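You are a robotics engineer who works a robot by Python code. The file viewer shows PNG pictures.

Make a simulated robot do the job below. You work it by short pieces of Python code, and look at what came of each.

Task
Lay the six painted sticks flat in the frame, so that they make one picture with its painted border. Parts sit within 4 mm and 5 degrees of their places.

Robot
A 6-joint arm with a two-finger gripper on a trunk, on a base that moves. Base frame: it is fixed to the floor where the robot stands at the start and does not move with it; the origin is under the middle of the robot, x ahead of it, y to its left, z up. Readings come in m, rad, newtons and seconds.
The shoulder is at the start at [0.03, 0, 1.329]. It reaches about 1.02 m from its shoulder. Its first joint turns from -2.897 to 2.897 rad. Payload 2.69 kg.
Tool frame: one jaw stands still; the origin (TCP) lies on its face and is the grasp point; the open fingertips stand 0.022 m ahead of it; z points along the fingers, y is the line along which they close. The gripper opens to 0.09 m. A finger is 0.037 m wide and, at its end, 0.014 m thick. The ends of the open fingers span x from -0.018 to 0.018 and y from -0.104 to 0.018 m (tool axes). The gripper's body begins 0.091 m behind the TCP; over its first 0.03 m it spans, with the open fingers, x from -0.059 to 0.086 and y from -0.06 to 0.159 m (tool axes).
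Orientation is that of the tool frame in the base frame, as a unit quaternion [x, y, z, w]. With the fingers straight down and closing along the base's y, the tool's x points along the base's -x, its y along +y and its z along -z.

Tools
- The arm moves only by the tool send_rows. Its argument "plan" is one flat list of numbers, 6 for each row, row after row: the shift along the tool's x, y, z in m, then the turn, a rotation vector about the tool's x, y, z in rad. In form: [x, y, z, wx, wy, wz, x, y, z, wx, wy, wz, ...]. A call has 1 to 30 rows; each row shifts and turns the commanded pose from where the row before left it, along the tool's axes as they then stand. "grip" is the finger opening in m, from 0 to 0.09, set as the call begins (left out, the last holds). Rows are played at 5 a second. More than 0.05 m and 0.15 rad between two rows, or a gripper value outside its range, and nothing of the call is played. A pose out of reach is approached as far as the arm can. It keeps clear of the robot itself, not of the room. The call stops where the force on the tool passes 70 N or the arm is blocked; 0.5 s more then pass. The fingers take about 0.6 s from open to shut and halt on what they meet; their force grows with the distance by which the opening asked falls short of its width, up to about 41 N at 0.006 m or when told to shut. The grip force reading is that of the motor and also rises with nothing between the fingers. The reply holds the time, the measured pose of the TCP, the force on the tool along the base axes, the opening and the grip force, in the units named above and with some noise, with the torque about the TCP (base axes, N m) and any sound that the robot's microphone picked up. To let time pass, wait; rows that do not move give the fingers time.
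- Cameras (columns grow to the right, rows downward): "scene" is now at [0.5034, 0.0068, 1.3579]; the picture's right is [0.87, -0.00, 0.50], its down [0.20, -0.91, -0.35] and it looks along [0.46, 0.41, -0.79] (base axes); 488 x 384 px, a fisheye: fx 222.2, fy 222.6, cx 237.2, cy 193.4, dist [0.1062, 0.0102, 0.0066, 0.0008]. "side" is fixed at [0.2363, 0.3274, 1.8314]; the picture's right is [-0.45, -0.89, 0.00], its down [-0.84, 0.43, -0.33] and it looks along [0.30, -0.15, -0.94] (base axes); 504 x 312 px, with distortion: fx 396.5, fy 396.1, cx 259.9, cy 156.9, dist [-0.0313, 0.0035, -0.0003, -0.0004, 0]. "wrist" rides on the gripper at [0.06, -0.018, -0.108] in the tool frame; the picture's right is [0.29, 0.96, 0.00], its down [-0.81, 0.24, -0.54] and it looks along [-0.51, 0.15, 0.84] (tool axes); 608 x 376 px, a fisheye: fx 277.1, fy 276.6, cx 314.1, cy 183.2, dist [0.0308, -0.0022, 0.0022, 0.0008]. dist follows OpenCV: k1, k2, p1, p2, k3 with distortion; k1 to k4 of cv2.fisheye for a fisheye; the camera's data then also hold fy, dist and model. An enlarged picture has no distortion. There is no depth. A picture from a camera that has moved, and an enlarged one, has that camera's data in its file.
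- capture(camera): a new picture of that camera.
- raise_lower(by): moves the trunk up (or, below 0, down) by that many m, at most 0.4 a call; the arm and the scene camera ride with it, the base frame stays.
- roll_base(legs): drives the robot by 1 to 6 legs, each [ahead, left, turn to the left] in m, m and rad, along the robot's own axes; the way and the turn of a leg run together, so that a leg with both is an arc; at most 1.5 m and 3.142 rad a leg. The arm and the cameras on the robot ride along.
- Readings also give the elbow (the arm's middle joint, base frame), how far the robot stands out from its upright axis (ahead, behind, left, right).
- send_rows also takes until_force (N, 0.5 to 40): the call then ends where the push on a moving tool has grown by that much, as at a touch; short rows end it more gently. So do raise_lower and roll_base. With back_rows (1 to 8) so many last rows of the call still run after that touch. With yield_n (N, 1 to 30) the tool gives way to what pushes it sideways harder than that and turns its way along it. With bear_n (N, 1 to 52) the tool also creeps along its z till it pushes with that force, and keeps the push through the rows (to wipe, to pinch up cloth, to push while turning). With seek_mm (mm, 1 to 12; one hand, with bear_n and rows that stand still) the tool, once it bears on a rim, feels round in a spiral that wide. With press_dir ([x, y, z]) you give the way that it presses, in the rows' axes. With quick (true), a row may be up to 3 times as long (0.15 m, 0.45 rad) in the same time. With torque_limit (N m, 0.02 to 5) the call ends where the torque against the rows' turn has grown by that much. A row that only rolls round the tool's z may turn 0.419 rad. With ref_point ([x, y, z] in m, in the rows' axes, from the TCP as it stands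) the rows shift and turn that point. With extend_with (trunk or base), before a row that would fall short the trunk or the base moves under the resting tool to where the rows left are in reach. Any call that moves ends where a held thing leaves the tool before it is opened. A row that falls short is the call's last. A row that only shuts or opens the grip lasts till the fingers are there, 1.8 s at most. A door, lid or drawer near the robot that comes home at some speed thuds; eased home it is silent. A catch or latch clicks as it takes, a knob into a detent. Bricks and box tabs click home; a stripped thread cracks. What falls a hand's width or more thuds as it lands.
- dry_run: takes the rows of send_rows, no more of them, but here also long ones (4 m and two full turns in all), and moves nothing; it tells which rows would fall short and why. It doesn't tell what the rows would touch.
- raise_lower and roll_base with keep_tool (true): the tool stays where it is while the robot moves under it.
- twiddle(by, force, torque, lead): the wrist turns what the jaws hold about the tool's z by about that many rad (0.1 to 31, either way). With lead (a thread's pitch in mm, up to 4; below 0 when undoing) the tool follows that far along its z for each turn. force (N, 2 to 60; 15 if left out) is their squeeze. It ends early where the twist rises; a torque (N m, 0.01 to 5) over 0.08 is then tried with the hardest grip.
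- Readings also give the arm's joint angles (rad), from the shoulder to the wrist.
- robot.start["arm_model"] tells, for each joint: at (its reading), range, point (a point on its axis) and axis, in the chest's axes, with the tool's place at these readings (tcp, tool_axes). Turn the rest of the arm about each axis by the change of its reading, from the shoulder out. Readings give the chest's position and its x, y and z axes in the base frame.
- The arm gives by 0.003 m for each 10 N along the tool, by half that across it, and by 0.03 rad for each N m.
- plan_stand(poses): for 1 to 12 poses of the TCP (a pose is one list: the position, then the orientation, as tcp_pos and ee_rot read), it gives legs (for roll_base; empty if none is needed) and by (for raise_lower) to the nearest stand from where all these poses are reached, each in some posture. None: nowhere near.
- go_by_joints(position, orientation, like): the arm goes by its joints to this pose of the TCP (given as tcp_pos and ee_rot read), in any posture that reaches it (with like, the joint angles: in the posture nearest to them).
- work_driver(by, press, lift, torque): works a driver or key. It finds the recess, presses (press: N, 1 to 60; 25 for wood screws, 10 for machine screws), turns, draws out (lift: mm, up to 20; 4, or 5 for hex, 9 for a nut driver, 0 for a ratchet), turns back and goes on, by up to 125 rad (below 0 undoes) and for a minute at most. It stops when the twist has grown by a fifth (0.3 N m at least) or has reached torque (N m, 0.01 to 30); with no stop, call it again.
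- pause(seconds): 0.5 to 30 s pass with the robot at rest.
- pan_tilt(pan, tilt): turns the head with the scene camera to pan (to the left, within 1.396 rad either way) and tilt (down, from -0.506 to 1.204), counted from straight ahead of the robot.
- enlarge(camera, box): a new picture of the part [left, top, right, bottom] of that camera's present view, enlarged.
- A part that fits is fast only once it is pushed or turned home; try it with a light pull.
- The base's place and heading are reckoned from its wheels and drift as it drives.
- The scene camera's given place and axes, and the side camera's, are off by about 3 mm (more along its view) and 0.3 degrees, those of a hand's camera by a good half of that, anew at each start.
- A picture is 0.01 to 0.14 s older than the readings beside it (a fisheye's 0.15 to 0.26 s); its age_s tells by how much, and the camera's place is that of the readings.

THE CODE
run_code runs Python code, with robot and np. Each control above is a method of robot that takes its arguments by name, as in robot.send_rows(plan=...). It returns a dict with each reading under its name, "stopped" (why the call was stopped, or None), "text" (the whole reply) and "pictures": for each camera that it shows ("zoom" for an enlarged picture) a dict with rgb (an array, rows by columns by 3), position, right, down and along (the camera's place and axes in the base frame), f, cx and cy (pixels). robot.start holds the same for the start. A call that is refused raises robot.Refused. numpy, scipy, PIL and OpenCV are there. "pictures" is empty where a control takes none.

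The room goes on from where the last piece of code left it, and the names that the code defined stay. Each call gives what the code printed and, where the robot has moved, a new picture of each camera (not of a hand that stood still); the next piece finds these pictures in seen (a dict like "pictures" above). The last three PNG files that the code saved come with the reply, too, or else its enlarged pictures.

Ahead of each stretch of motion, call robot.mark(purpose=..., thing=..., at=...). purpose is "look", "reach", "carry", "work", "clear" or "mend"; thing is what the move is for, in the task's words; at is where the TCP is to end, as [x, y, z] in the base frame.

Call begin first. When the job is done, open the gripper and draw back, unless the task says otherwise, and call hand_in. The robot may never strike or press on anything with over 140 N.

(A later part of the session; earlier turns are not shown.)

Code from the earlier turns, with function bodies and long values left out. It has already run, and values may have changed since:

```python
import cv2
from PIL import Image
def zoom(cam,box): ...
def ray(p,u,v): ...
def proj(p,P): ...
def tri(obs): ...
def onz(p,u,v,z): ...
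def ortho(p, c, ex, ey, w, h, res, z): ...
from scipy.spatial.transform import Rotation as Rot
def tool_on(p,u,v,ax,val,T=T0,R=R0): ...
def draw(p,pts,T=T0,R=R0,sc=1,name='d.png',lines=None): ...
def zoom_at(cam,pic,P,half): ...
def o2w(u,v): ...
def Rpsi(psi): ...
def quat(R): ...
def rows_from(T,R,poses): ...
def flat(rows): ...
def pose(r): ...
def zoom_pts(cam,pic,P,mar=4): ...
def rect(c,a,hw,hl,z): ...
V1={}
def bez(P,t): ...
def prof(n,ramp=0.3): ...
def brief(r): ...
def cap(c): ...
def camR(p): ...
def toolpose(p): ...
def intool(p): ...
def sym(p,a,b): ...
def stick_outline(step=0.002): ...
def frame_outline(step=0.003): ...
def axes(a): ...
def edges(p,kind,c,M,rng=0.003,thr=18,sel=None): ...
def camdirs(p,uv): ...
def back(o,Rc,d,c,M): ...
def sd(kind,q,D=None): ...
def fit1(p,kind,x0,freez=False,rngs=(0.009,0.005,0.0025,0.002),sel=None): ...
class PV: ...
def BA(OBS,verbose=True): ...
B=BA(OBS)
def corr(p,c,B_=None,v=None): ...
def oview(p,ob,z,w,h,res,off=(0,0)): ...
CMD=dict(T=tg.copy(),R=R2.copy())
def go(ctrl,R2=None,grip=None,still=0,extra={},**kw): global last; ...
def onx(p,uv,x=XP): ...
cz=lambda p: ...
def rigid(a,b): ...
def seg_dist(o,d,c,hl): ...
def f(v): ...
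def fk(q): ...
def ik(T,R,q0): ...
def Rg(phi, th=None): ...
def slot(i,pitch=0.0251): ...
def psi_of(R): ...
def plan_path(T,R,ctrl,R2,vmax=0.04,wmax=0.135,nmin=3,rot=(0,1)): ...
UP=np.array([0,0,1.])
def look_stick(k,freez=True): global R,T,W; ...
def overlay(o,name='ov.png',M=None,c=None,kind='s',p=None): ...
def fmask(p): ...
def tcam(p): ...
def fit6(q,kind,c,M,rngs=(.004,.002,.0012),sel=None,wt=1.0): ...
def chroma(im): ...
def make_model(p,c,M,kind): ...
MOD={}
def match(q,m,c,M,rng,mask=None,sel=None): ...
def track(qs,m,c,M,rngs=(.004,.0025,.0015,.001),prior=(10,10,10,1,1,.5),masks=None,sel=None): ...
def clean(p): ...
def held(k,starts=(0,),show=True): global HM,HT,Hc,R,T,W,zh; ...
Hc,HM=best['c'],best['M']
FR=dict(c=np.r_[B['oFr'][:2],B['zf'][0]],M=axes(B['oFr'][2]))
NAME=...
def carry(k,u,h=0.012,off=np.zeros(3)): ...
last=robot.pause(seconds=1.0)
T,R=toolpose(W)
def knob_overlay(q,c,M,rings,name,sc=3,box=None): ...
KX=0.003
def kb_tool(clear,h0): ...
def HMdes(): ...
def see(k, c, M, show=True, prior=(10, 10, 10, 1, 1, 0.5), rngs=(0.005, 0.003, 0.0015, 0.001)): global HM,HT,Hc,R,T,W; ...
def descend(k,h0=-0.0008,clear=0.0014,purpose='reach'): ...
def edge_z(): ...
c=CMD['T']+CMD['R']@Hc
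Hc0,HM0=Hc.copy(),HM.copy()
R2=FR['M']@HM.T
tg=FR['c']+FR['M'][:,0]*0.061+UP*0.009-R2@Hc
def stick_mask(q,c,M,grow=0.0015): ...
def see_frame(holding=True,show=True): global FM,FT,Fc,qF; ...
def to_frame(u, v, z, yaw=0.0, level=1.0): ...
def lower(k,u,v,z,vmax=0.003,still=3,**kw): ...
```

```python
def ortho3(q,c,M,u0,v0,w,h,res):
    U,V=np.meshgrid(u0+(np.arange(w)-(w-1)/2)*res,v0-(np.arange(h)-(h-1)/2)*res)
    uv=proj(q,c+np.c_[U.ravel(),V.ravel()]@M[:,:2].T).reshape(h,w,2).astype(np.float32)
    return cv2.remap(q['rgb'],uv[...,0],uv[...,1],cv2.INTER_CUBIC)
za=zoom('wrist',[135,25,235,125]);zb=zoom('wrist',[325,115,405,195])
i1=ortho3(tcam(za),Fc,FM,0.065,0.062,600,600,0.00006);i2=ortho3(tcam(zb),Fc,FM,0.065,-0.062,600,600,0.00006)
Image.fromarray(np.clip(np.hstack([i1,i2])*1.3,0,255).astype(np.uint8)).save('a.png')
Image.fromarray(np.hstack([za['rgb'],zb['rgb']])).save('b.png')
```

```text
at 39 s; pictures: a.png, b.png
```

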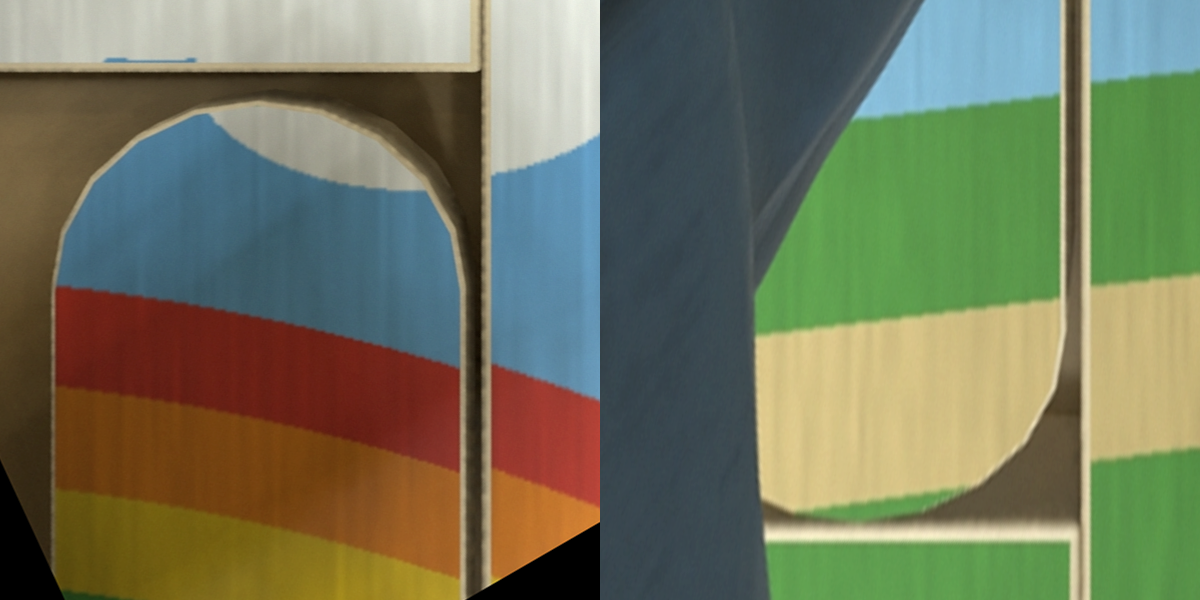

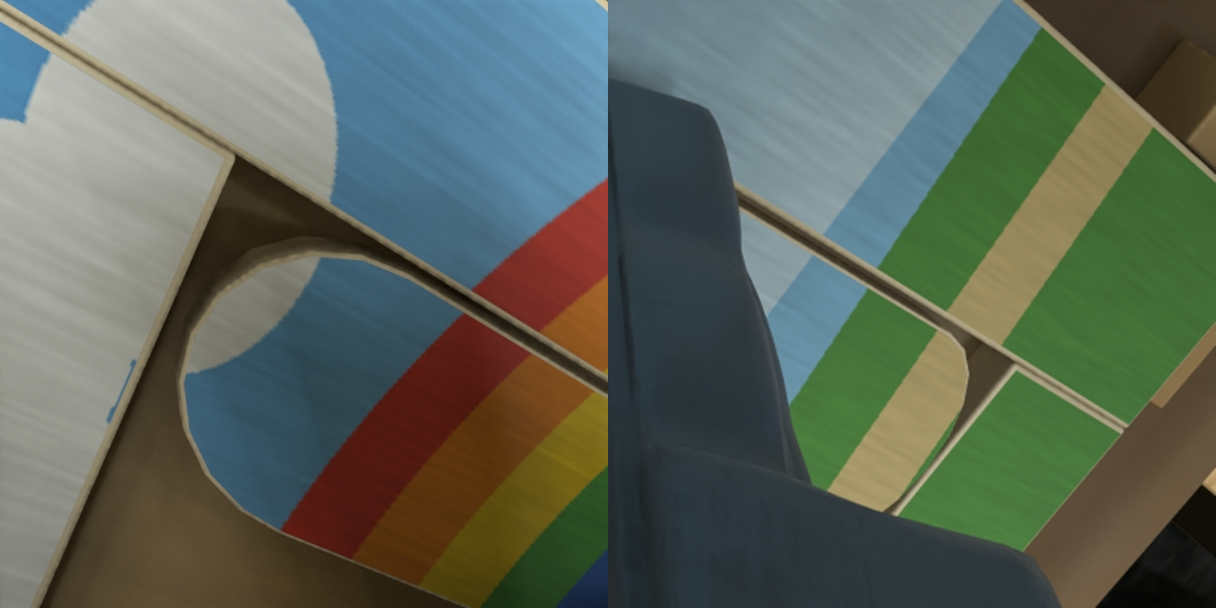

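```python
for k in 'AEDFCB':
    p=corr(clean(V1['scene',k]),'scene',v='v1');c_,M_=np.r_[B['o'+k][:2],B['zs'][0]],axes(B['o'+k][2])
    for it in range(2):
        m=make_model(p,c_,M_,'s');m0={a:m[a][:m['n0']] for a in 'PND'}
        t=track(p,m0,c_,M_,rngs=(.0015,.0012),prior=(10,10,1e5,1e3,1e3,.5));c_,M_=t['c'],t['M']
    MOD[k]=make_model(p,c_,M_,'s');print(k,c_,t['n'],'%.2f'%t['e'],'%.2f'%t['res'].mean())
held('B',show=False);print(edge_z());see_frame(show=False)
def fdir(u,v,z): return FR['M']@np.array([u,v,z])
tg=CMD['T']+fdir(0.0015,0.0003,0.0010)
robot.mark(purpose='carry',thing=NAME['B'],at=tg.tolist())
go([tg],nmin=2,still=2)
held('B',show=False);see_frame(show=False)
```

```text
A [0.5182 0.212  0.8645] 209 0.13 -0.01
E [0.7286 0.1151 0.8645] 206 0.14 -0.03
D [0.6726 0.3054 0.8645] 186 0.12 0.03
F [0.6092 0.0678 0.8645] 185 0.17 0.09
C [0.6355 0.2274 0.8645] 189 0.15 0.10
B [0.5516 0.3046 0.8645] 190 0.17 0.09
held [ 0.003  -0.0099  0.0206] turn since grip [-0.0017  0.0104 -0.0025] 176 176 0.09 mean res -0.01 normal [ 0.0046 -0.0098  0.9999]
(array([ 0.0029, -0.0004,  0.0147]), np.float64(31.777712971094463))
frame world [0.5401 0.4973 0.8701] [ 0.0004 -0.0006  0.0009] 625 630 0.17 tcp err [ 0.0011 -0.0011  0.0012]
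stick in frame (mm) [62.5428 -0.3605  0.0166] pitch,roll,yaw [-0.0025  0.0112  0.0008]
4 rows; cmd [0.5545 0.4398 0.8927] t 40.2 stop None tcp [0.5544, 0.4393, 0.893] psi 126.40 F [-1.1, 1.7, 2.7] [-0.29, 1.62, 1.91] gap 0.0067 24.8 j [-0.517, 1.03, 0.0, 1.47, -0.049, 1.19, -1.655]
held [ 0.0029 -0.0099  0.0206] turn since grip [-0.0025  0.0095 -0.0028] 175 175 0.08 mean res -0.01 normal [ 0.0053 -0.0095  0.9999]
frame world [0.5399 0.4979 0.8702] [ 0.0001 -0.0011  0.0011] 620 626 0.16 tcp err [0.0009 0.     0.0004]
stick in frame (mm) [63.45    0.0404  0.0083] pitch,roll,yaw [-0.0029  0.0115  0.0004]
at 40 s; pictures: scene, wrist, side, 179_zoom.png, 180_zoom.png, 181_zoom.png
```

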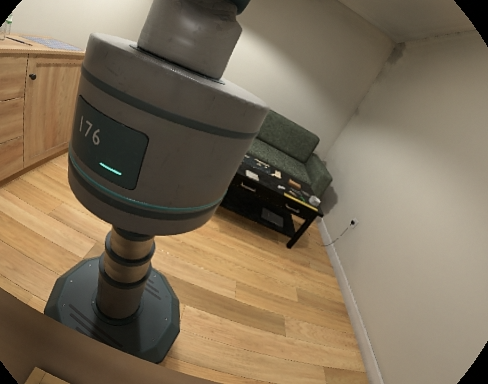

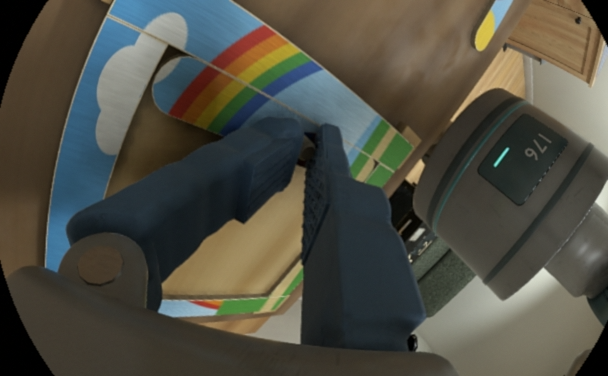

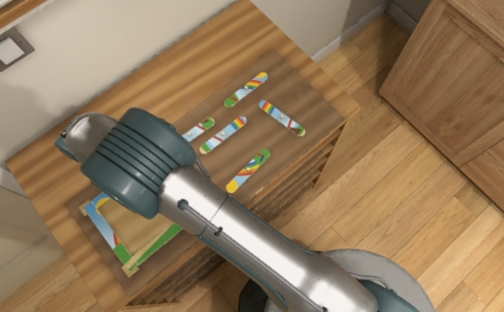

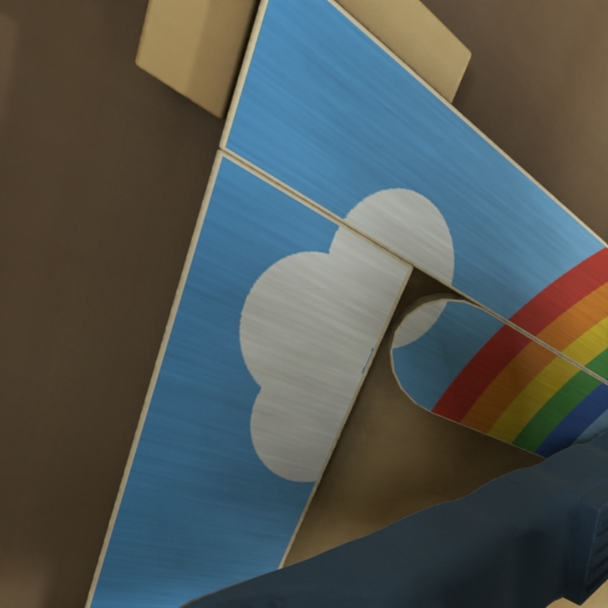

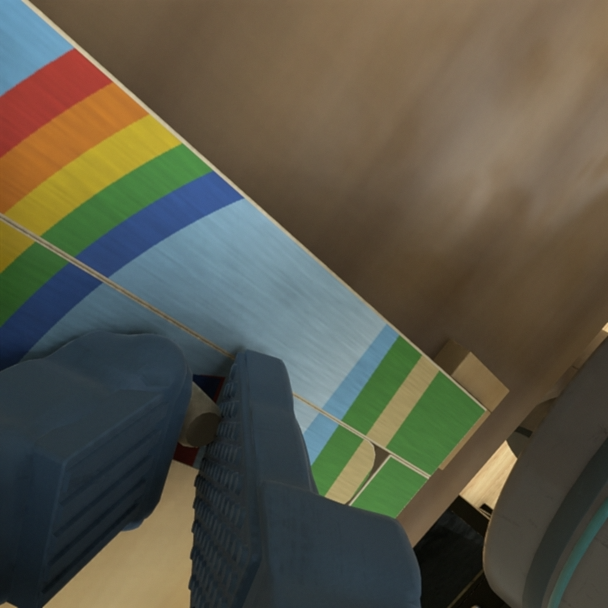

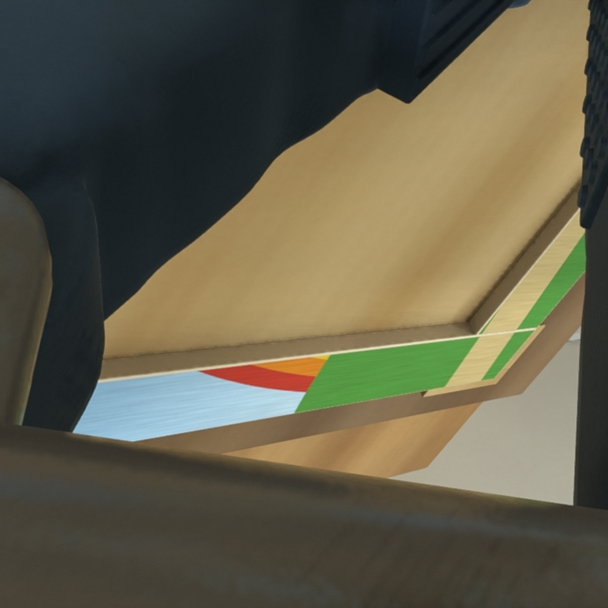

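```python
def release(k,u,grip=0.0105):
    yh=CMD['R'][:,1].copy();yh[2]=0;yh/=np.linalg.norm(yh)
    tg=CMD['T']+UP*0.02-yh*0.004
    robot.mark(purpose='clear',thing=NAME[k],at=tg.tolist())
    go([tg],grip=grip,vmax=0.007,still=1)
    check(k,u)
def check(k,u):
    see(k,FR['c']+fdir(u,0,0),FR['M'],show=False);see_frame()
FR['c']=np.array([0.5398,0.4978,0.8700]);FR['M']=axes(B['oFr'][2]+0.0012)
release('B',0.0634)
```

```text
5 rows; cmd [0.5577 0.4421 0.9127] t 41.4 stop None tcp [0.5574, 0.4411, 0.9139] psi 126.40 F [0.0, 1.4, -0.9] None gap 0.011 0.1 j [-0.515, 1.0, 0.0, 1.463, -0.049, 1.227, -1.656]
in tool [ 0.0026 -0.0171  0.0402] depth 0.0432 turn vs wanted [ 0.1429  0.0557 -0.0348] 208 208 0.09 world [0.5542 0.4343 0.8713] tcp err [ 0.0006 -0.0024  0.0018]
frame world [0.5387 0.4956 0.8715] [-0.      0.0008 -0.0003] 671 673 0.17 tcp err [ 0.0006 -0.0024  0.0018]
stick in frame (mm) [63.2973  0.4604 -0.123 ] pitch,roll,yaw [-0.0038  0.015   0.0012]
at 41 s; pictures: scene, wrist, side, fr.png
```

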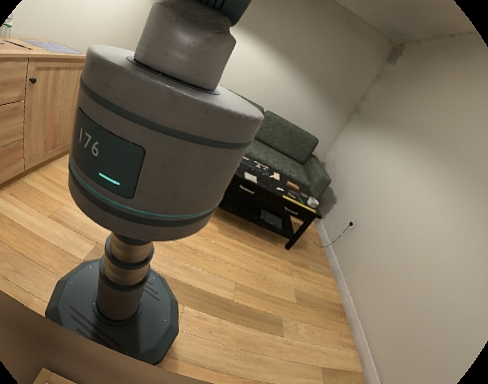

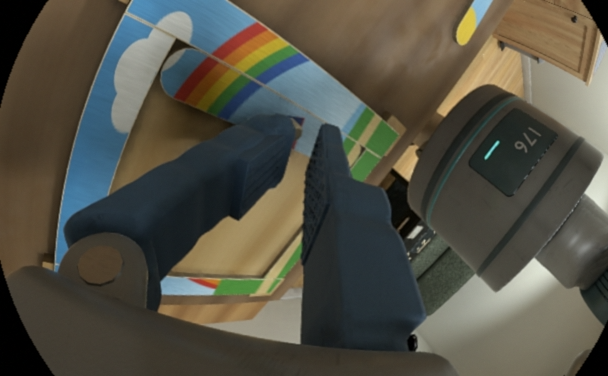

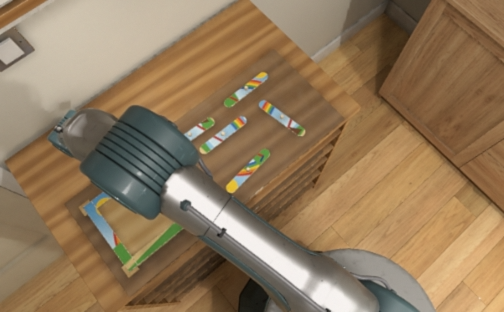

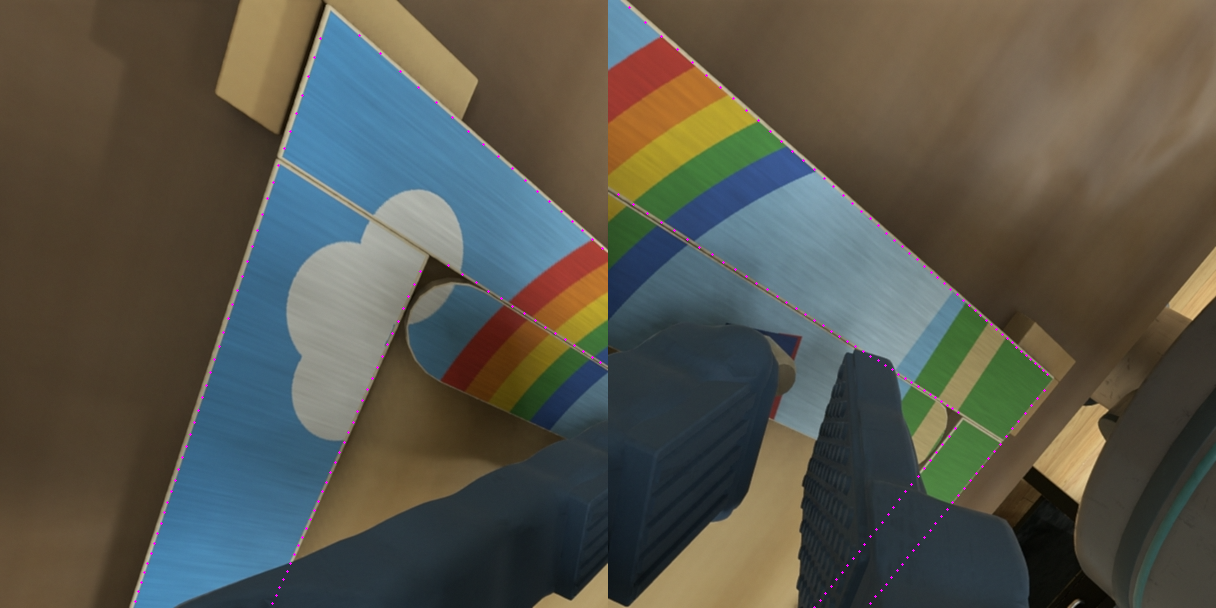

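```python
def creep(T0_,R0_,ps,q0,hc=np.array([.003,-.004,.012])):
    qs=[ik(T0_,R0_,q0)[0]]
    for T_,R_ in ps: qs.append(ik(T_,R_,qs[-1])[0])
    acc=np.zeros(3);out=[]
    pt=lambda q:(lambda P,Q:P+Q@hc)(*fk(q))
    for a,b in zip(qs[:-1],qs[1:]):
        m=(a+b)/2;jd=(pt(a)-2*pt(m)+pt(b))/(0.1**2)
        acc=acc-fk(m)[1].T@jd*0.2;out.append(acc)
    return np.array(out),np.array(qs)
HMh=HMdes()@Rot.from_rotvec([0.143,0.045,-0.036]).as_matrix()
Rpl=FR['M']@HMh.T;q0=last['joint angles']
Ta,Ra=np.array([0.5559,0.309,0.9059]),Rg(np.radians(125.3),np.radians(25));tg=np.array([0.5539,0.4422,0.9034])
rows,ps=plan_path(Ta,Ra,[Ta+UP*0.06,tg+UP*0.06,tg],Rpl,vmax=0.03,wmax=0.14,rot=(0.05,0.95));print('failed',creep(Ta,Ra,ps,q0)[0][[7,8,9,10,-1]])
Ta,Ra=np.array([0.5393,0.3934,0.9125]),Rg(np.radians(195.9),np.radians(22.6));tg=np.array([0.5542,0.4423,0.9011])
rows,ps=plan_path(Ta,Ra,[Ta+UP*0.004,tg+UP*0.016,tg],Rpl,vmax=0.01,wmax=0.06,rot=(0,.85));print('slow',creep(Ta,Ra,ps,q0)[0][-1])
for k in 'CFDEA':
    i='AEDFCB'.index(k);ob=B['o'+k];Ta,Ra=np.r_[ob[:2],0.887],axes(ob[2])@HMh.T;tg=slot(i)+UP*.032
    rows,ps=plan_path(Ta,Ra,[Ta+UP*0.045,tg+UP*0.03,tg],Rpl,nmin=28,rot=(0.05,0.95));print(k,len(rows),creep(Ta,Ra,ps,q0)[0][-1])
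```

```text
failed [[-0.024   0.0101  0.0128]
 [-0.0256  0.0094  0.0138]
 [-0.0265  0.0086  0.0146]
 [-0.0265  0.0078  0.0152]
 [-0.0228  0.0076  0.0188]]
slow [ 0.0004 -0.0071  0.0008]
C 28 [-0.0159 -0.0047  0.0063]
F 28 [ 0.0479 -0.0554 -0.0288]
D 28 [0.0471 0.059  0.0477]
E 28 [-0.0597 -0.0519 -0.0238]
A 28 [0.1253 0.1935 0.0963]
at 41 s; pictures: none, as the robot has not moved
```

```python
TH=np.radians(30.5)
def kb_tool(s,depth):
    # knob base in the tool frame: s = room between the knob's shoulder and the fixed jaw
    y=-0.0011-(0.005+s)*np.cos(TH)-0.010*np.sin(TH)
    return np.array([KX,y,(depth+y*np.sin(TH))/np.cos(TH)])
DEP=0.0219
def above(h,lat):
    # the seated pose, raised by h and shifted by lat toward the hinged finger's side
    return kb_tool(0,DEP)+h*np.array([0,-np.sin(TH),np.cos(TH)])+lat*np.array([0,np.cos(TH),np.sin(TH)])
def reach(k,grip=0.0093,via=0.035,**kw):
    ob=B['o'+k];c,M=np.r_[ob[:2],B['zs'][0]],axes(ob[2]);R2=M@HMdes().T
    tg=c-R2@above(0.016,0.002)
    ctrl=[CMD['T']+UP*via,tg+UP*via,tg];a=dict(vmax=0.035,wmax=0.14,rot=(0.02,0.93));a.update(kw)
    txt=robot.dry_run(plan=flat(plan_path(CMD['T'],CMD['R'],ctrl,R2,**a)[0]))['text'];assert txt.startswith('every'),txt
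    robot.mark(purpose='reach',thing=NAME[k],at=tg.tolist())
    go(ctrl,R2,grip=grip,still=4,**a)
    see(k,c,M,show=False);print('wanted',above(0.016,0.002))
reach('C')
```

```text
22 rows; cmd [0.6394 0.2272 0.9024] t 46.5 stop None tcp [0.6388, 0.2261, 0.9035] psi 33.59 F [0.3, -0.1, -0.5] [0.09, -0.05, 0.08] gap 0.0099 0.0 j [0.126, 0.962, 0.0, 1.59, 0.469, 1.012, -1.052]
in tool [ 0.0004 -0.0169  0.0353] depth 0.0390 turn vs wanted [-0.0003  0.0044 -0.0012] 210 210 0.06 world [0.6377 0.2283 0.8655] tcp err [ 0.0006 -0.0016  0.0021]
wanted [ 0.003  -0.0169  0.034 ]
at 47 s; pictures: scene, wrist, side, 194_zoom.png, 195_zoom.png
```

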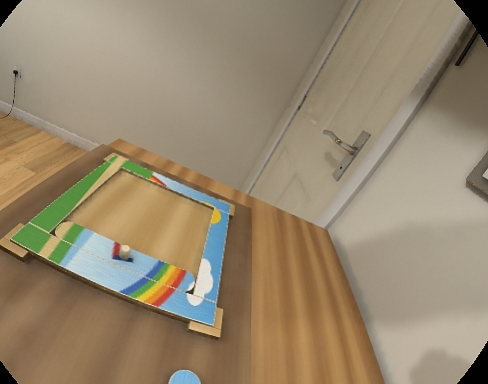

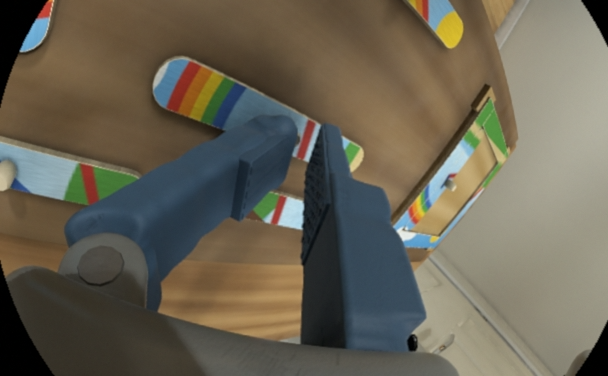

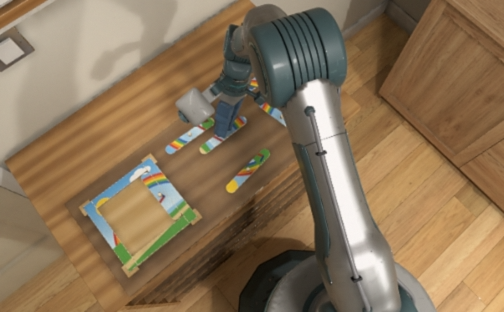

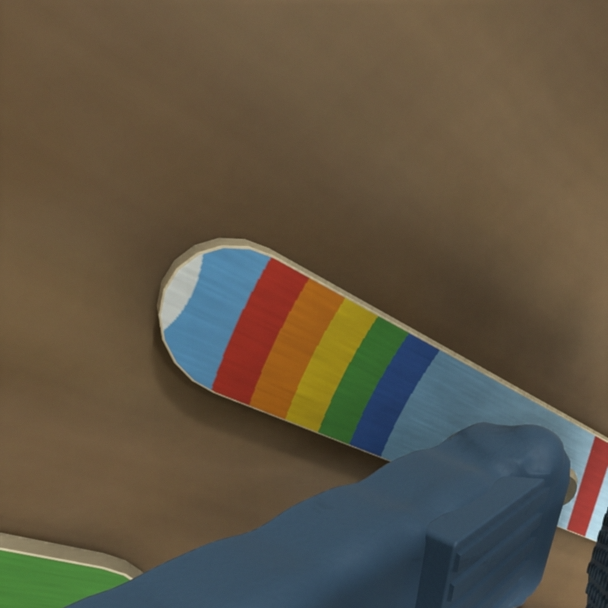

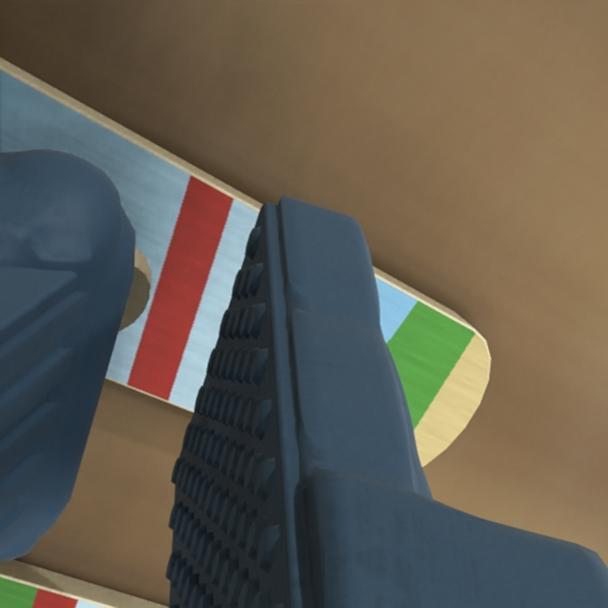

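```python
def seat(k,pre=0.0010,purpose='reach'):
    c,M=T+R@Hc,R@HM
    P=lambda kb:CMD['T']+CMD['R']@(Hc-kb)
    ctrl=[P(above(0.013,0.0025)),P(above(0.007,0.002)),P(above(-pre,-0.0002))]
    robot.mark(purpose=purpose,thing=NAME[k],at=ctrl[-1].tolist())
    go(ctrl,vmax=0.004,still=2)
    see(k,c,M,show=False);print('wanted',kb_tool(0,DEP),edge_z())
    Image.fromarray(zoom('wrist',[235,95,345,205])['rgb']).save('zg.png')
seat('C')
```

```text
9 rows; cmd [0.6401 0.2311 0.8842] t 48.4 stop None tcp [0.6405, 0.2298, 0.8878] psi 33.60 F [-0.9, -1.5, 8.1] [-1.02, -0.77, 7.67] gap 0.0086 0.1 j [0.117, 0.993, 0.0, 1.573, 0.476, 0.993, -1.054]
in tool [ 0.0048 -0.0102  0.0213] depth 0.0235 turn vs wanted [-0.0033  0.0045 -0.0007] 199 199 0.05 world [0.636  0.2286 0.8644] tcp err [ 0.0011 -0.0014  0.0037]
wanted [ 0.003  -0.0105  0.0192] (array([ 0.0048, -0.0008,  0.0152]), np.float64(30.411808244813333))
at 48 s; pictures: scene, wrist, side, zg.png
```

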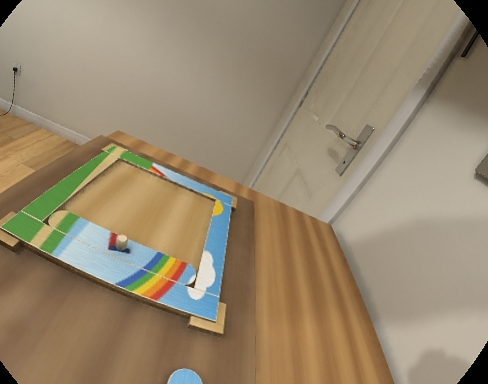

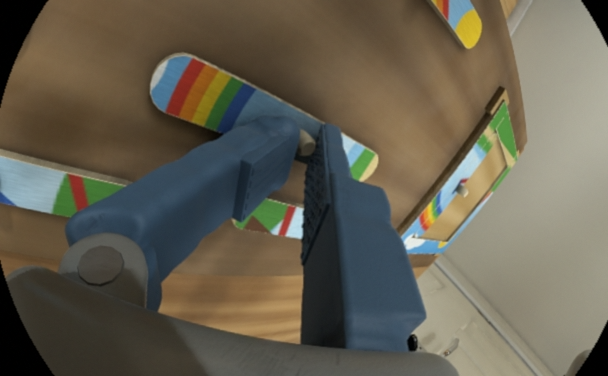

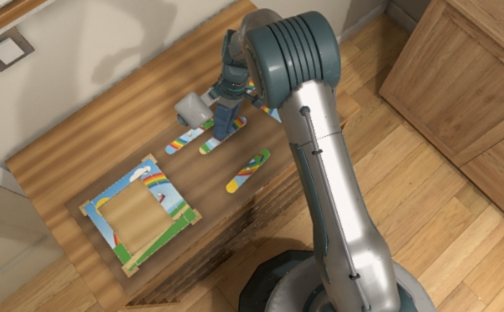

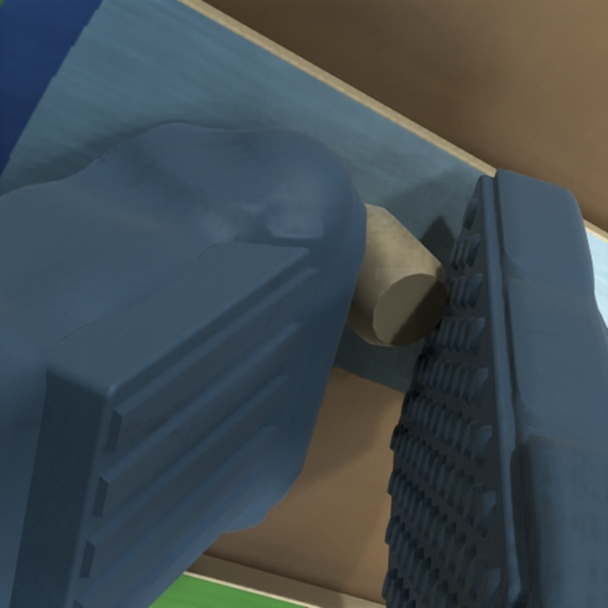

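```python
def grip_lift(k,ask=0.0062,h=0.018):
    global Hc0,HM0
    c,M=T+R@Hc,R@HM
    go([CMD['T']],nmin=1,grip=ask,still=2)
    see(k,c,M,show=False);print(edge_z());Hc0,HM0=Hc.copy(),HM.copy()
    assert last['finger_force']>8
    robot.mark(purpose='carry',thing=NAME[k],at=(CMD['T']+UP*h).tolist())
    go([CMD['T']+UP*h],vmax=0.005,still=1)
    held(k,starts=(0,.05,.1),show=False);print(edge_z(),'depth %.4f'%(-Hc@HM[:,2]))
    Image.fromarray(zoom('wrist',[235,95,345,205])['rgb']).save('zg.png')
grip_lift('C')
```

```text
3 rows; cmd [0.6401 0.2311 0.8842] t 49.4 stop None tcp [0.6414, 0.229, 0.8876] psi 33.65 F [0.1, -0.9, 7.9] [-0.44, -1.31, 8.0] gap 0.0069 21.4 j [0.12, 1.0, 0.0, 1.566, 0.482, 1.004, -1.061]
in tool [ 0.0048 -0.0096  0.0207] depth 0.0226 turn vs wanted [ 0.007   0.0083 -0.0008] 198 198 0.05 world [0.6364 0.2287 0.8652] tcp err [ 0.0018 -0.0018  0.0036]
(array([ 0.0049, -0.0001,  0.0147]), np.float64(31.04224138674378))
6 rows; cmd [0.6401 0.2311 0.9022] t 50.7 stop None tcp [0.6385, 0.2294, 0.9017] psi 33.77 F [0.7, -0.5, -0.1] None gap 0.0069 22.2 j [0.12, 0.965, 0.0, 1.587, 0.476, 1.012, -1.052]
held [ 0.0048 -0.0098  0.0206] turn since grip [ 0.0215  0.0077 -0.0039] 179 179 0.05 mean res 0.00 normal [-0.0182  0.019   0.9997]
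(array([ 0.0049, -0.0002,  0.0148]), np.float64(32.34999798720512)) depth 0.0226
at 51 s; pictures: scene, wrist, side, zg.png
```

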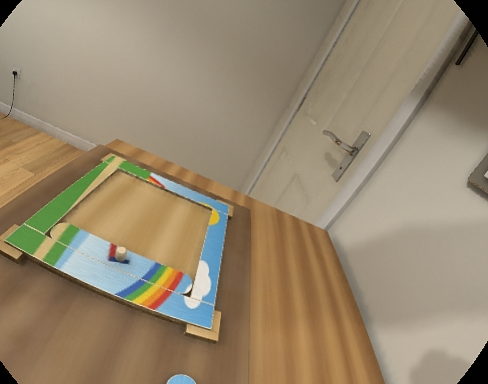

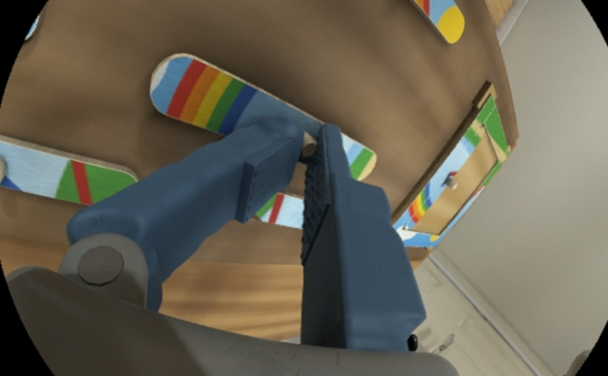

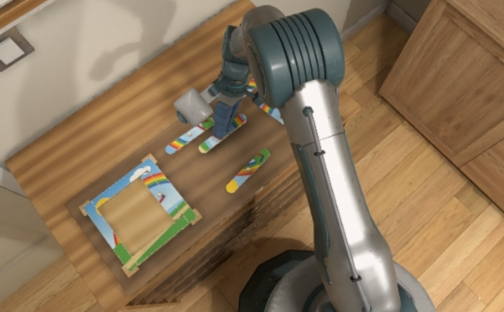

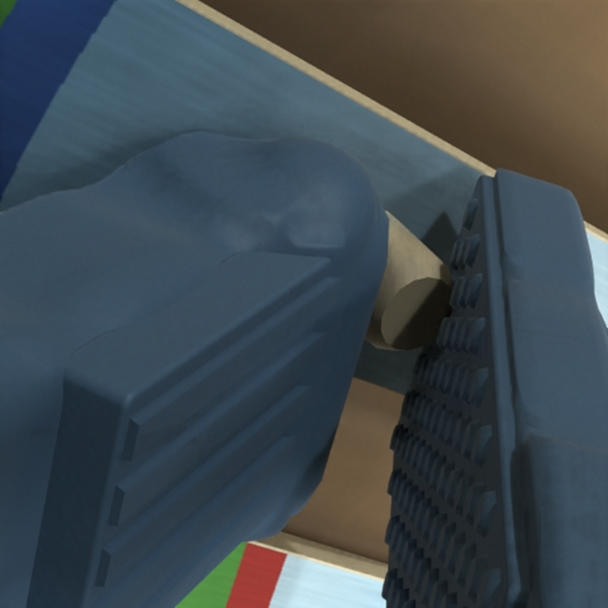

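```python
PLACED={'B':0.0633}
def knobs(k):
    return {j:(FR['c']+fdir(PLACED[j],0,0.012) if j in PLACED else np.r_[B['o'+j][:2],0.8765]) for j in 'AEDFCB' if j!=k}
def clearance(k,ps):
    out={}
    for j,kn in knobs(k).items():
        m=[]
        for T_,R_ in ps:
            q=(R_@HM).T@(kn-T_-R_@Hc);m.append(max(sd('s',q[None,:2])[0]-0.0054,-q[2]-0.004))
        out[j]=round(min(m)*1000,1)
    return out
def stick_to(k,ctrl_c,M2,purpose='carry',still=0,**kw):
    # ctrl_c: control points for the stick's centre
    R2=M2@HM.T;n=len(ctrl_c);o1,o2=CMD['R']@Hc,R2@Hc
    ctrl=[np.array(c)-(o1+(o2-o1)*(i+1)/n) for i,c in enumerate(ctrl_c)]
    rows,ps=plan_path(CMD['T'],CMD['R'],ctrl,R2,**kw);cl=clearance(k,ps);print(len(rows),cl);assert min(cl.values())>3
    txt=robot.dry_run(plan=flat(rows))['text'];assert txt.startswith('every'),txt
    robot.mark(purpose=purpose,thing=NAME[k],at=ctrl[-1].tolist())
    go(ctrl,R2,still=still,**kw)
    assert not last['stopped']
    held(k,show=False);print(edge_z(),'depth %.4f'%(-Hc@HM[:,2]))
Hc0,HM0=Hc.copy(),HM.copy()
stick_to('C',[[0.615,0.255,0.886],[0.575,0.325,0.885]],axes(np.radians(-33)),vmax=0.011,wmax=0.065,still=1)
```

```text
16 {'A': np.float64(88.8), 'E': np.float64(78.8), 'D': np.float64(29.9), 'F': np.float64(92.0), 'B': np.float64(66.3)}
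17 rows; cmd [0.5787 0.3292 0.9076] t 54.6 stop None tcp [0.5784, 0.3288, 0.9081] psi 76.71 F [-0.2, -0.4, 0.0] None gap 0.0066 21.7 j [-0.168, 0.958, 0.0, 1.592, 0.225, 1.127, -1.328]
held [ 0.0048 -0.0099  0.0206] turn since grip [ 0.0076  0.0015 -0.003 ] 179 179 0.05 mean res 0.00 normal [-0.0087  0.0034  1.    ]
(array([ 0.0049, -0.0003,  0.0149]), np.float64(32.7884528692465)) depth 0.0226
at 55 s; pictures: scene, wrist, side, 216_zoom.png, 217_zoom.png
```

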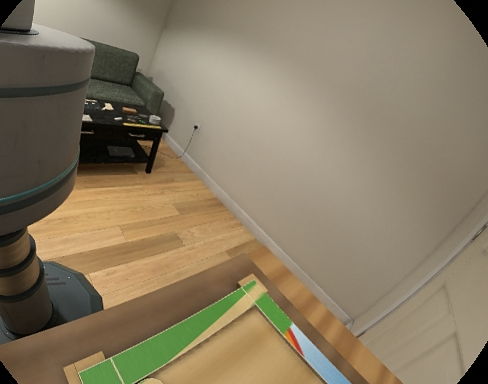

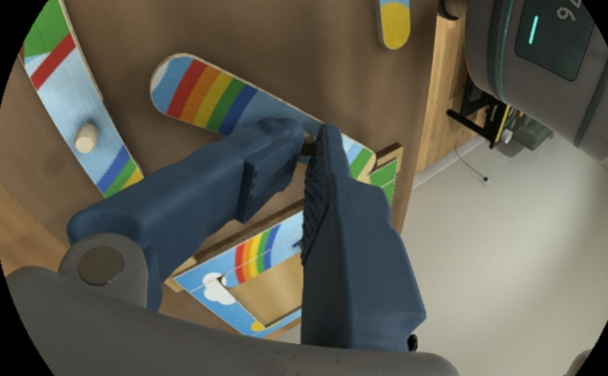

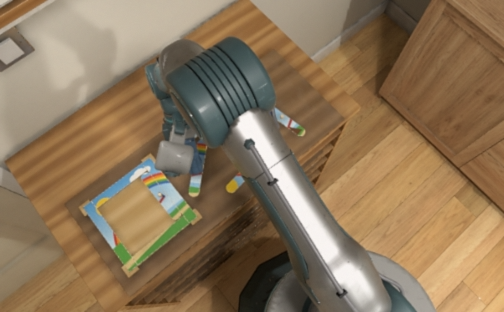

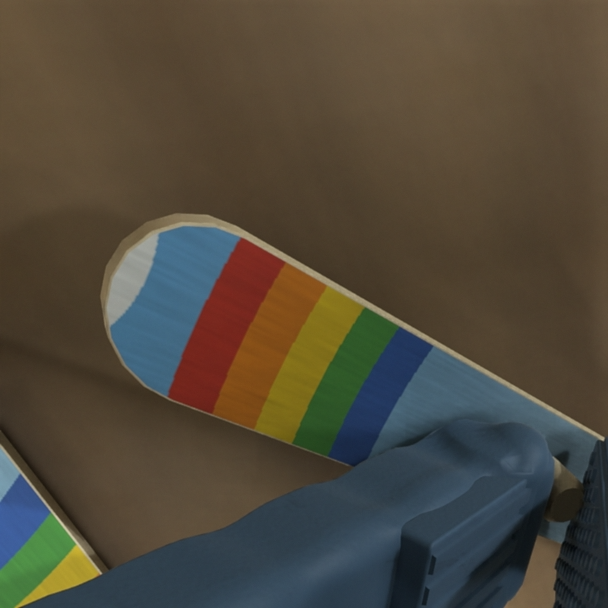

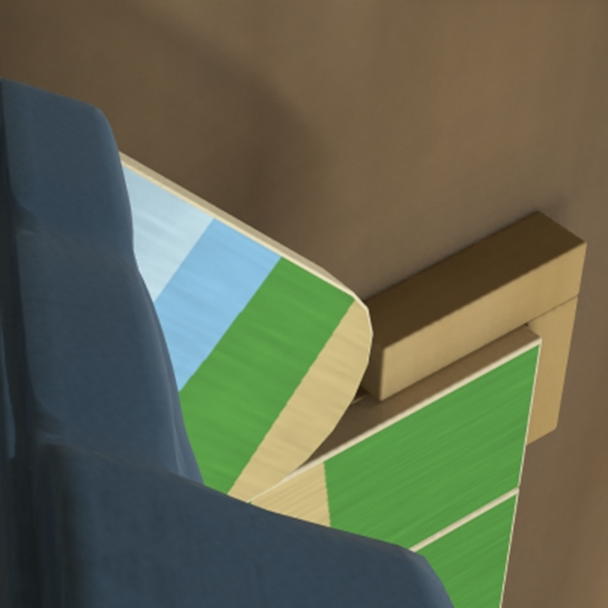

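```python
e=FR['c']+fdir(0.036,0,0.009)
stick_to('C',[[0.567,0.36,0.889],e+fdir(0.025,0,0.022),e+fdir(-0.002,0,0.024),e],FR['M'],vmax=0.011,wmax=0.065,rot=(0,0.75),still=3)
see_frame()
```

```text
23 {'A': np.float64(108.5), 'E': np.float64(185.6), 'D': np.float64(27.2), 'F': np.float64(206.6), 'B': np.float64(7.0)}
26 rows; cmd [0.548  0.4685 0.9016] t 59.9 stop None tcp [0.5488, 0.4683, 0.9024] psi 124.37 F [0.0, -0.2, 0.2] [0.0, -0.07, 0.28] gap 0.0066 20.9 j [-0.56, 1.038, 0.0, 1.421, -0.023, 1.248, -1.597]
held [ 0.0048 -0.01    0.0207] turn since grip [ 0.0191  0.0039 -0.008 ] 176 176 0.05 mean res -0.00 normal [-0.0123 -0.009   0.9999]
(array([ 0.0048, -0.0003,  0.0151]), np.float64(33.452684218995124)) depth 0.0228
frame world [0.539 0.497 0.871] [ 0.0007 -0.0007 -0.0003] 628 633 0.17 tcp err [ 0.0002 -0.0003  0.0014]
stick in frame (mm) [35.6388  1.2565  9.1861] pitch,roll,yaw [ 0.0133  0.0066 -0.0014]
at 60 s; pictures: scene, wrist, side, fr.png
```

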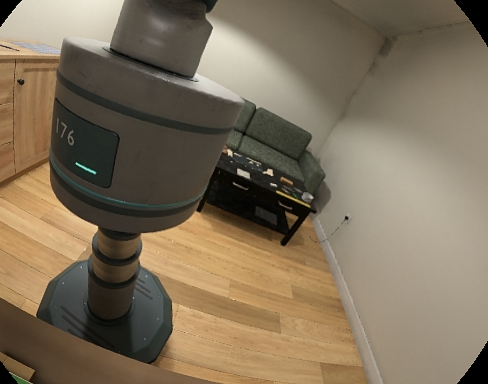

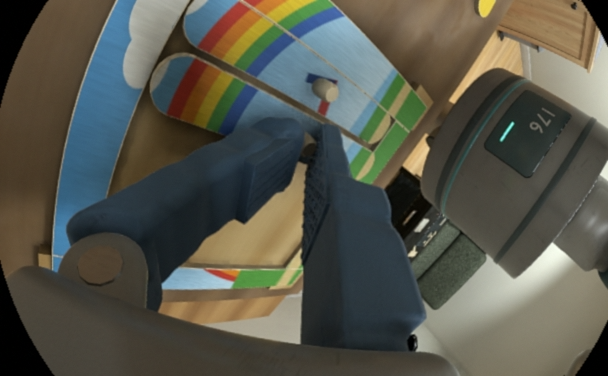

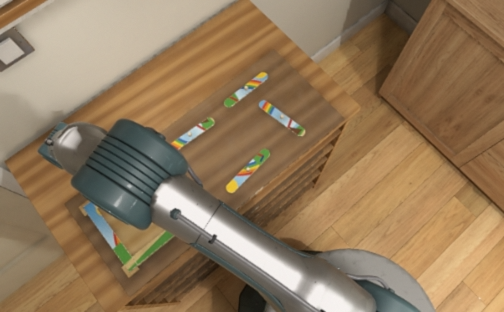

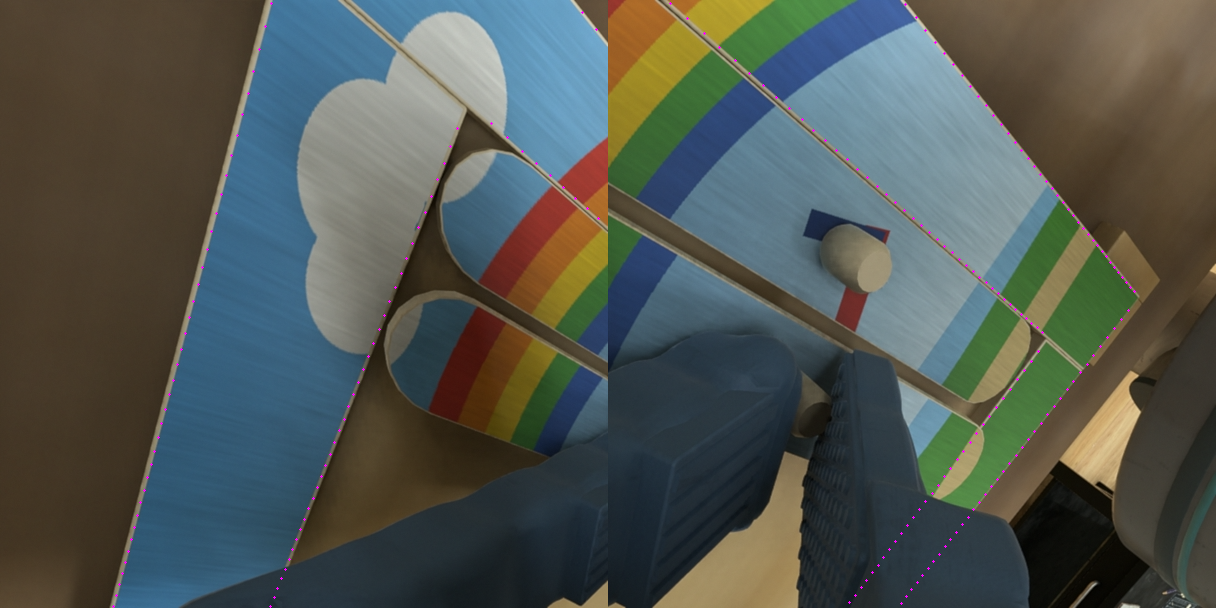

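```python
lower('C',0.0368,-0.0001,0.0026,still=2)
```

```text
6 rows; cmd [0.5472 0.4672 0.895 ] t 61.2 stop None tcp [0.5479, 0.4673, 0.8967] psi 123.96 F [-0.4, 0.6, -0.1] [-0.16, 0.13, -0.51] gap 0.0066 21.4 j [-0.56, 1.058, 0.0, 1.407, -0.028, 1.255, -1.592]
held [ 0.0048 -0.01    0.0207] turn since grip [ 0.0196  0.0042 -0.0082] 176 176 0.05 mean res -0.00 normal [-0.0059  0.0024  1.    ]
(array([ 0.0048, -0.0003,  0.0151]), np.float64(33.48700973102163))
frame world [0.5388 0.4969 0.8716] [ 0.0011 -0.0006 -0.0002] 628 633 0.16 tcp err [ 0.0011 -0.0009  0.0017]
stick in frame (mm) [37.6177  0.7757  2.338 ] pitch,roll,yaw [ 0.0041 -0.0032 -0.0016]
at 61 s; pictures: scene, wrist, side, fr.png
```

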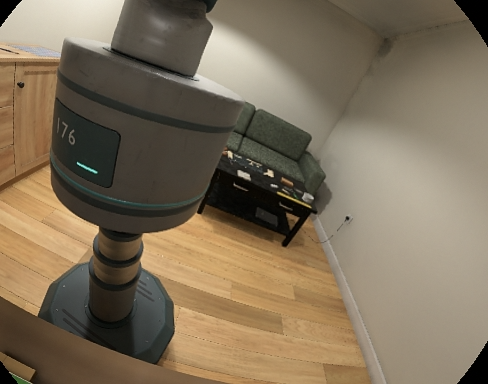

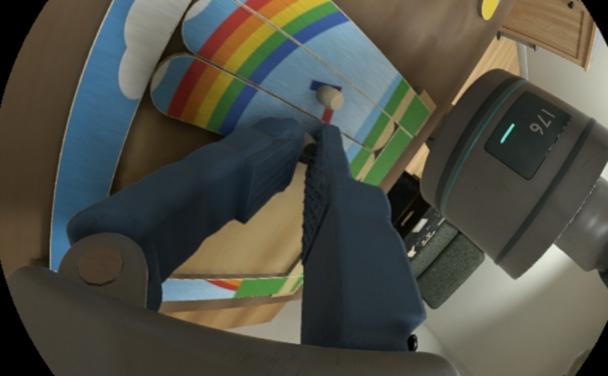

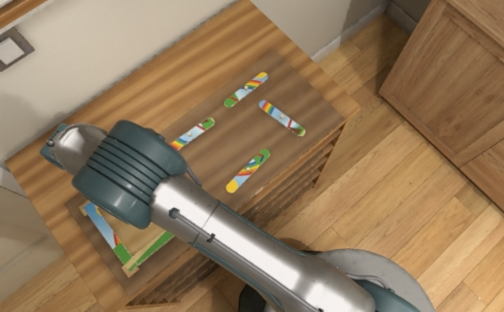

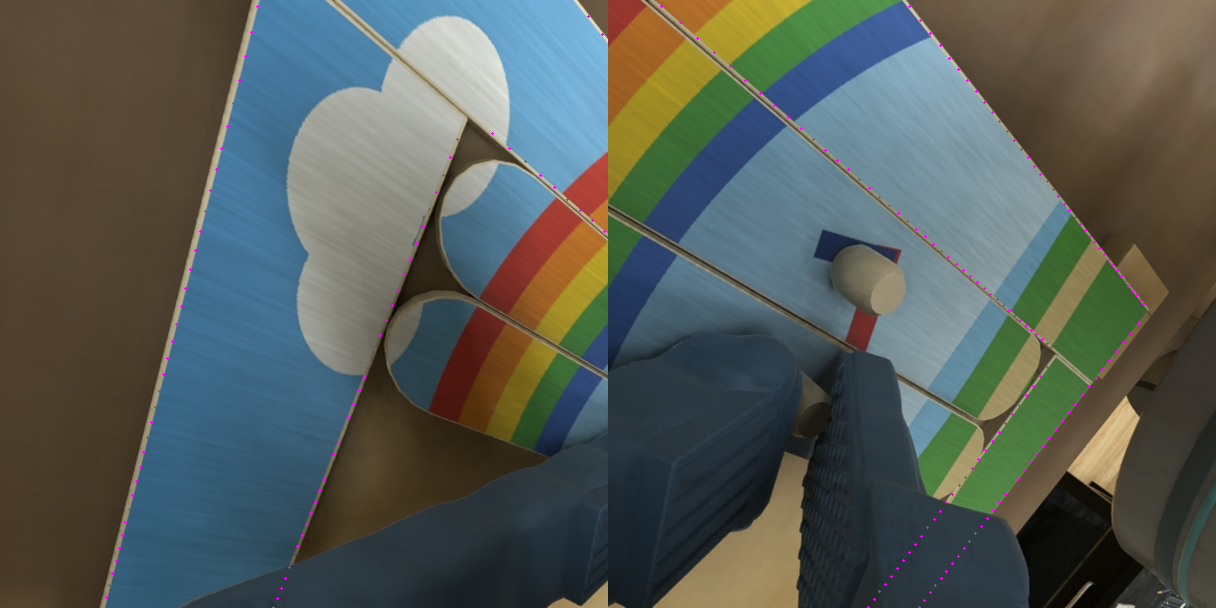

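```python
def snug(k,u,v=-0.0002,z=-0.0001):
    tg,R2=to_frame(u,v,z,level=0.0)
    robot.mark(purpose='carry',thing=NAME[k],at=tg.tolist())
    go([tg],R2,nmin=3,still=2)
    held(k,show=False);see_frame()
snug('C',0.0394)
```

```text
5 rows; cmd [0.5466 0.4653 0.8926] t 62.3 stop None tcp [0.5465, 0.4648, 0.8939] psi 124.13 F [-0.6, 4.0, 1.0] [-0.58, 2.78, 0.96] gap 0.0066 20.9 j [-0.559, 1.058, 0.0, 1.414, -0.028, 1.248, -1.593]
held [ 0.0048 -0.01    0.0208] turn since grip [ 0.0219  0.006  -0.0049] 176 176 0.05 mean res -0.00 normal [-0.0078 -0.001   1.    ]
frame world [0.5398 0.4964 0.8703] [ 0.0004 -0.0008 -0.001 ] 633 638 0.17 tcp err [ 0.0016 -0.0005  0.0015]
stick in frame (mm) [38.4138 -0.3329  0.8952] pitch,roll,yaw [ 0.0074 -0.      0.0015]
at 62 s; pictures: scene, wrist, side, fr.png
```

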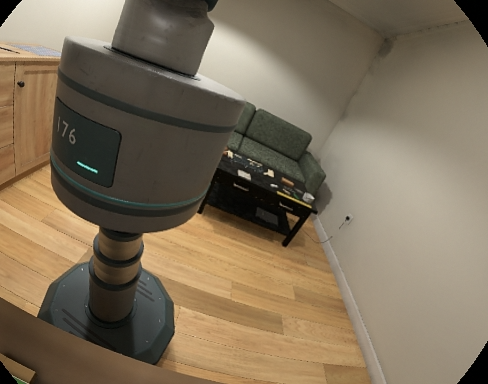

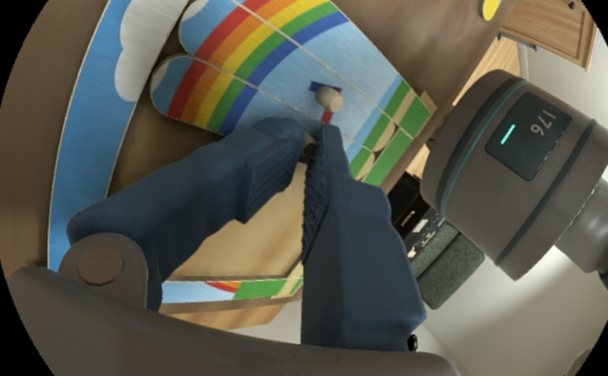

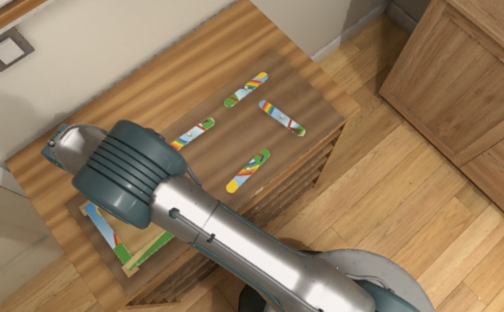

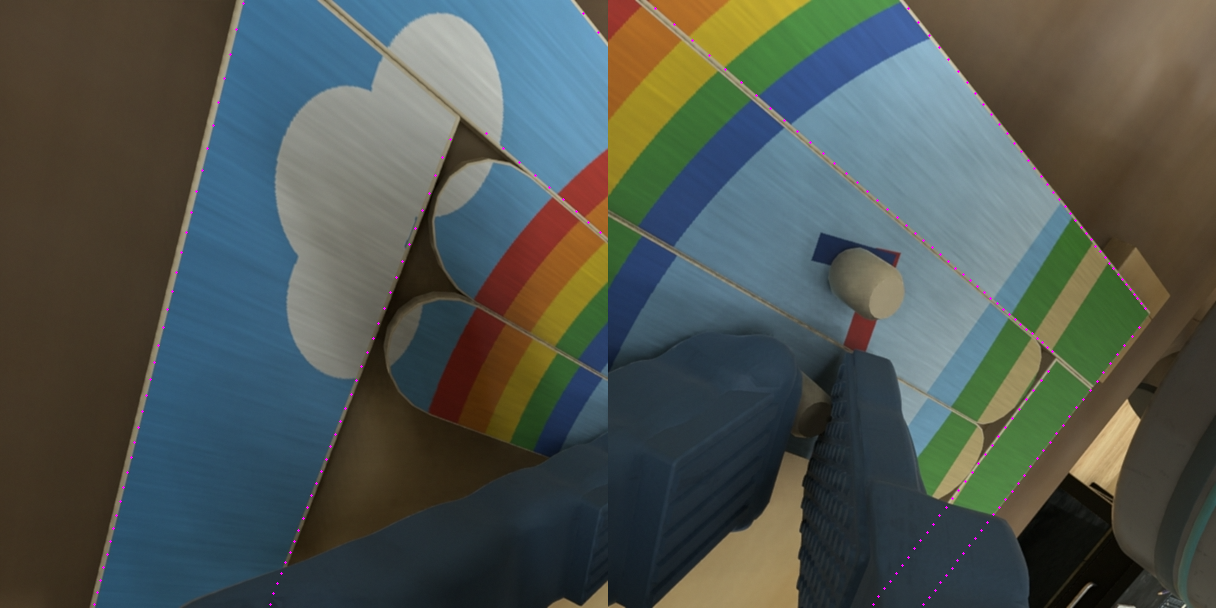

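```python
release('C',0.0384)
def see_placed(k,u):
    c0,M0=Fc+FM@np.array([u,0,0]),FM
    t=track(qF[:2],MOD[k],c0,M0,rngs=(.002,.001,.0007),prior=(10,10,10,1,30,.5))
    print(k,'in frame',FM.T@(t['c']-Fc)*1000,Rot.from_matrix(FM.T@t['M']).as_rotvec(),t['n'],t['N'],'%.2f'%t['e'])
see_placed('B',0.0634)
```

```text
5 rows; cmd [0.5499 0.4675 0.9126] t 63.8 stop None tcp [0.5502, 0.4669, 0.9135] psi 124.15 F [1.0, 0.2, -0.4] None gap 0.0103 0.1 j [-0.559, 1.037, 0.0, 1.396, -0.026, 1.295, -1.597]
in tool [ 0.0041 -0.018   0.0387] depth 0.0421 turn vs wanted [ 0.0517  0.0267 -0.0098] 214 214 0.06 world [0.5491 0.46   0.8708] tcp err [ 0.0023 -0.0003  0.0003]
frame world [0.5399 0.4971 0.8708] [ 0.0006  0.0005 -0.0017] 671 676 0.18 tcp err [ 0.0023 -0.0003  0.0003]
stick in frame (mm) [38.2279  0.2011 -0.0391] pitch,roll,yaw [-0.0011  0.0038  0.0012]
B in frame [63.2422  0.5333 -0.1019] [-0.0022  0.0012  0.0011] 317 317 0.07
at 64 s; pictures: scene, wrist, side, fr.png
```

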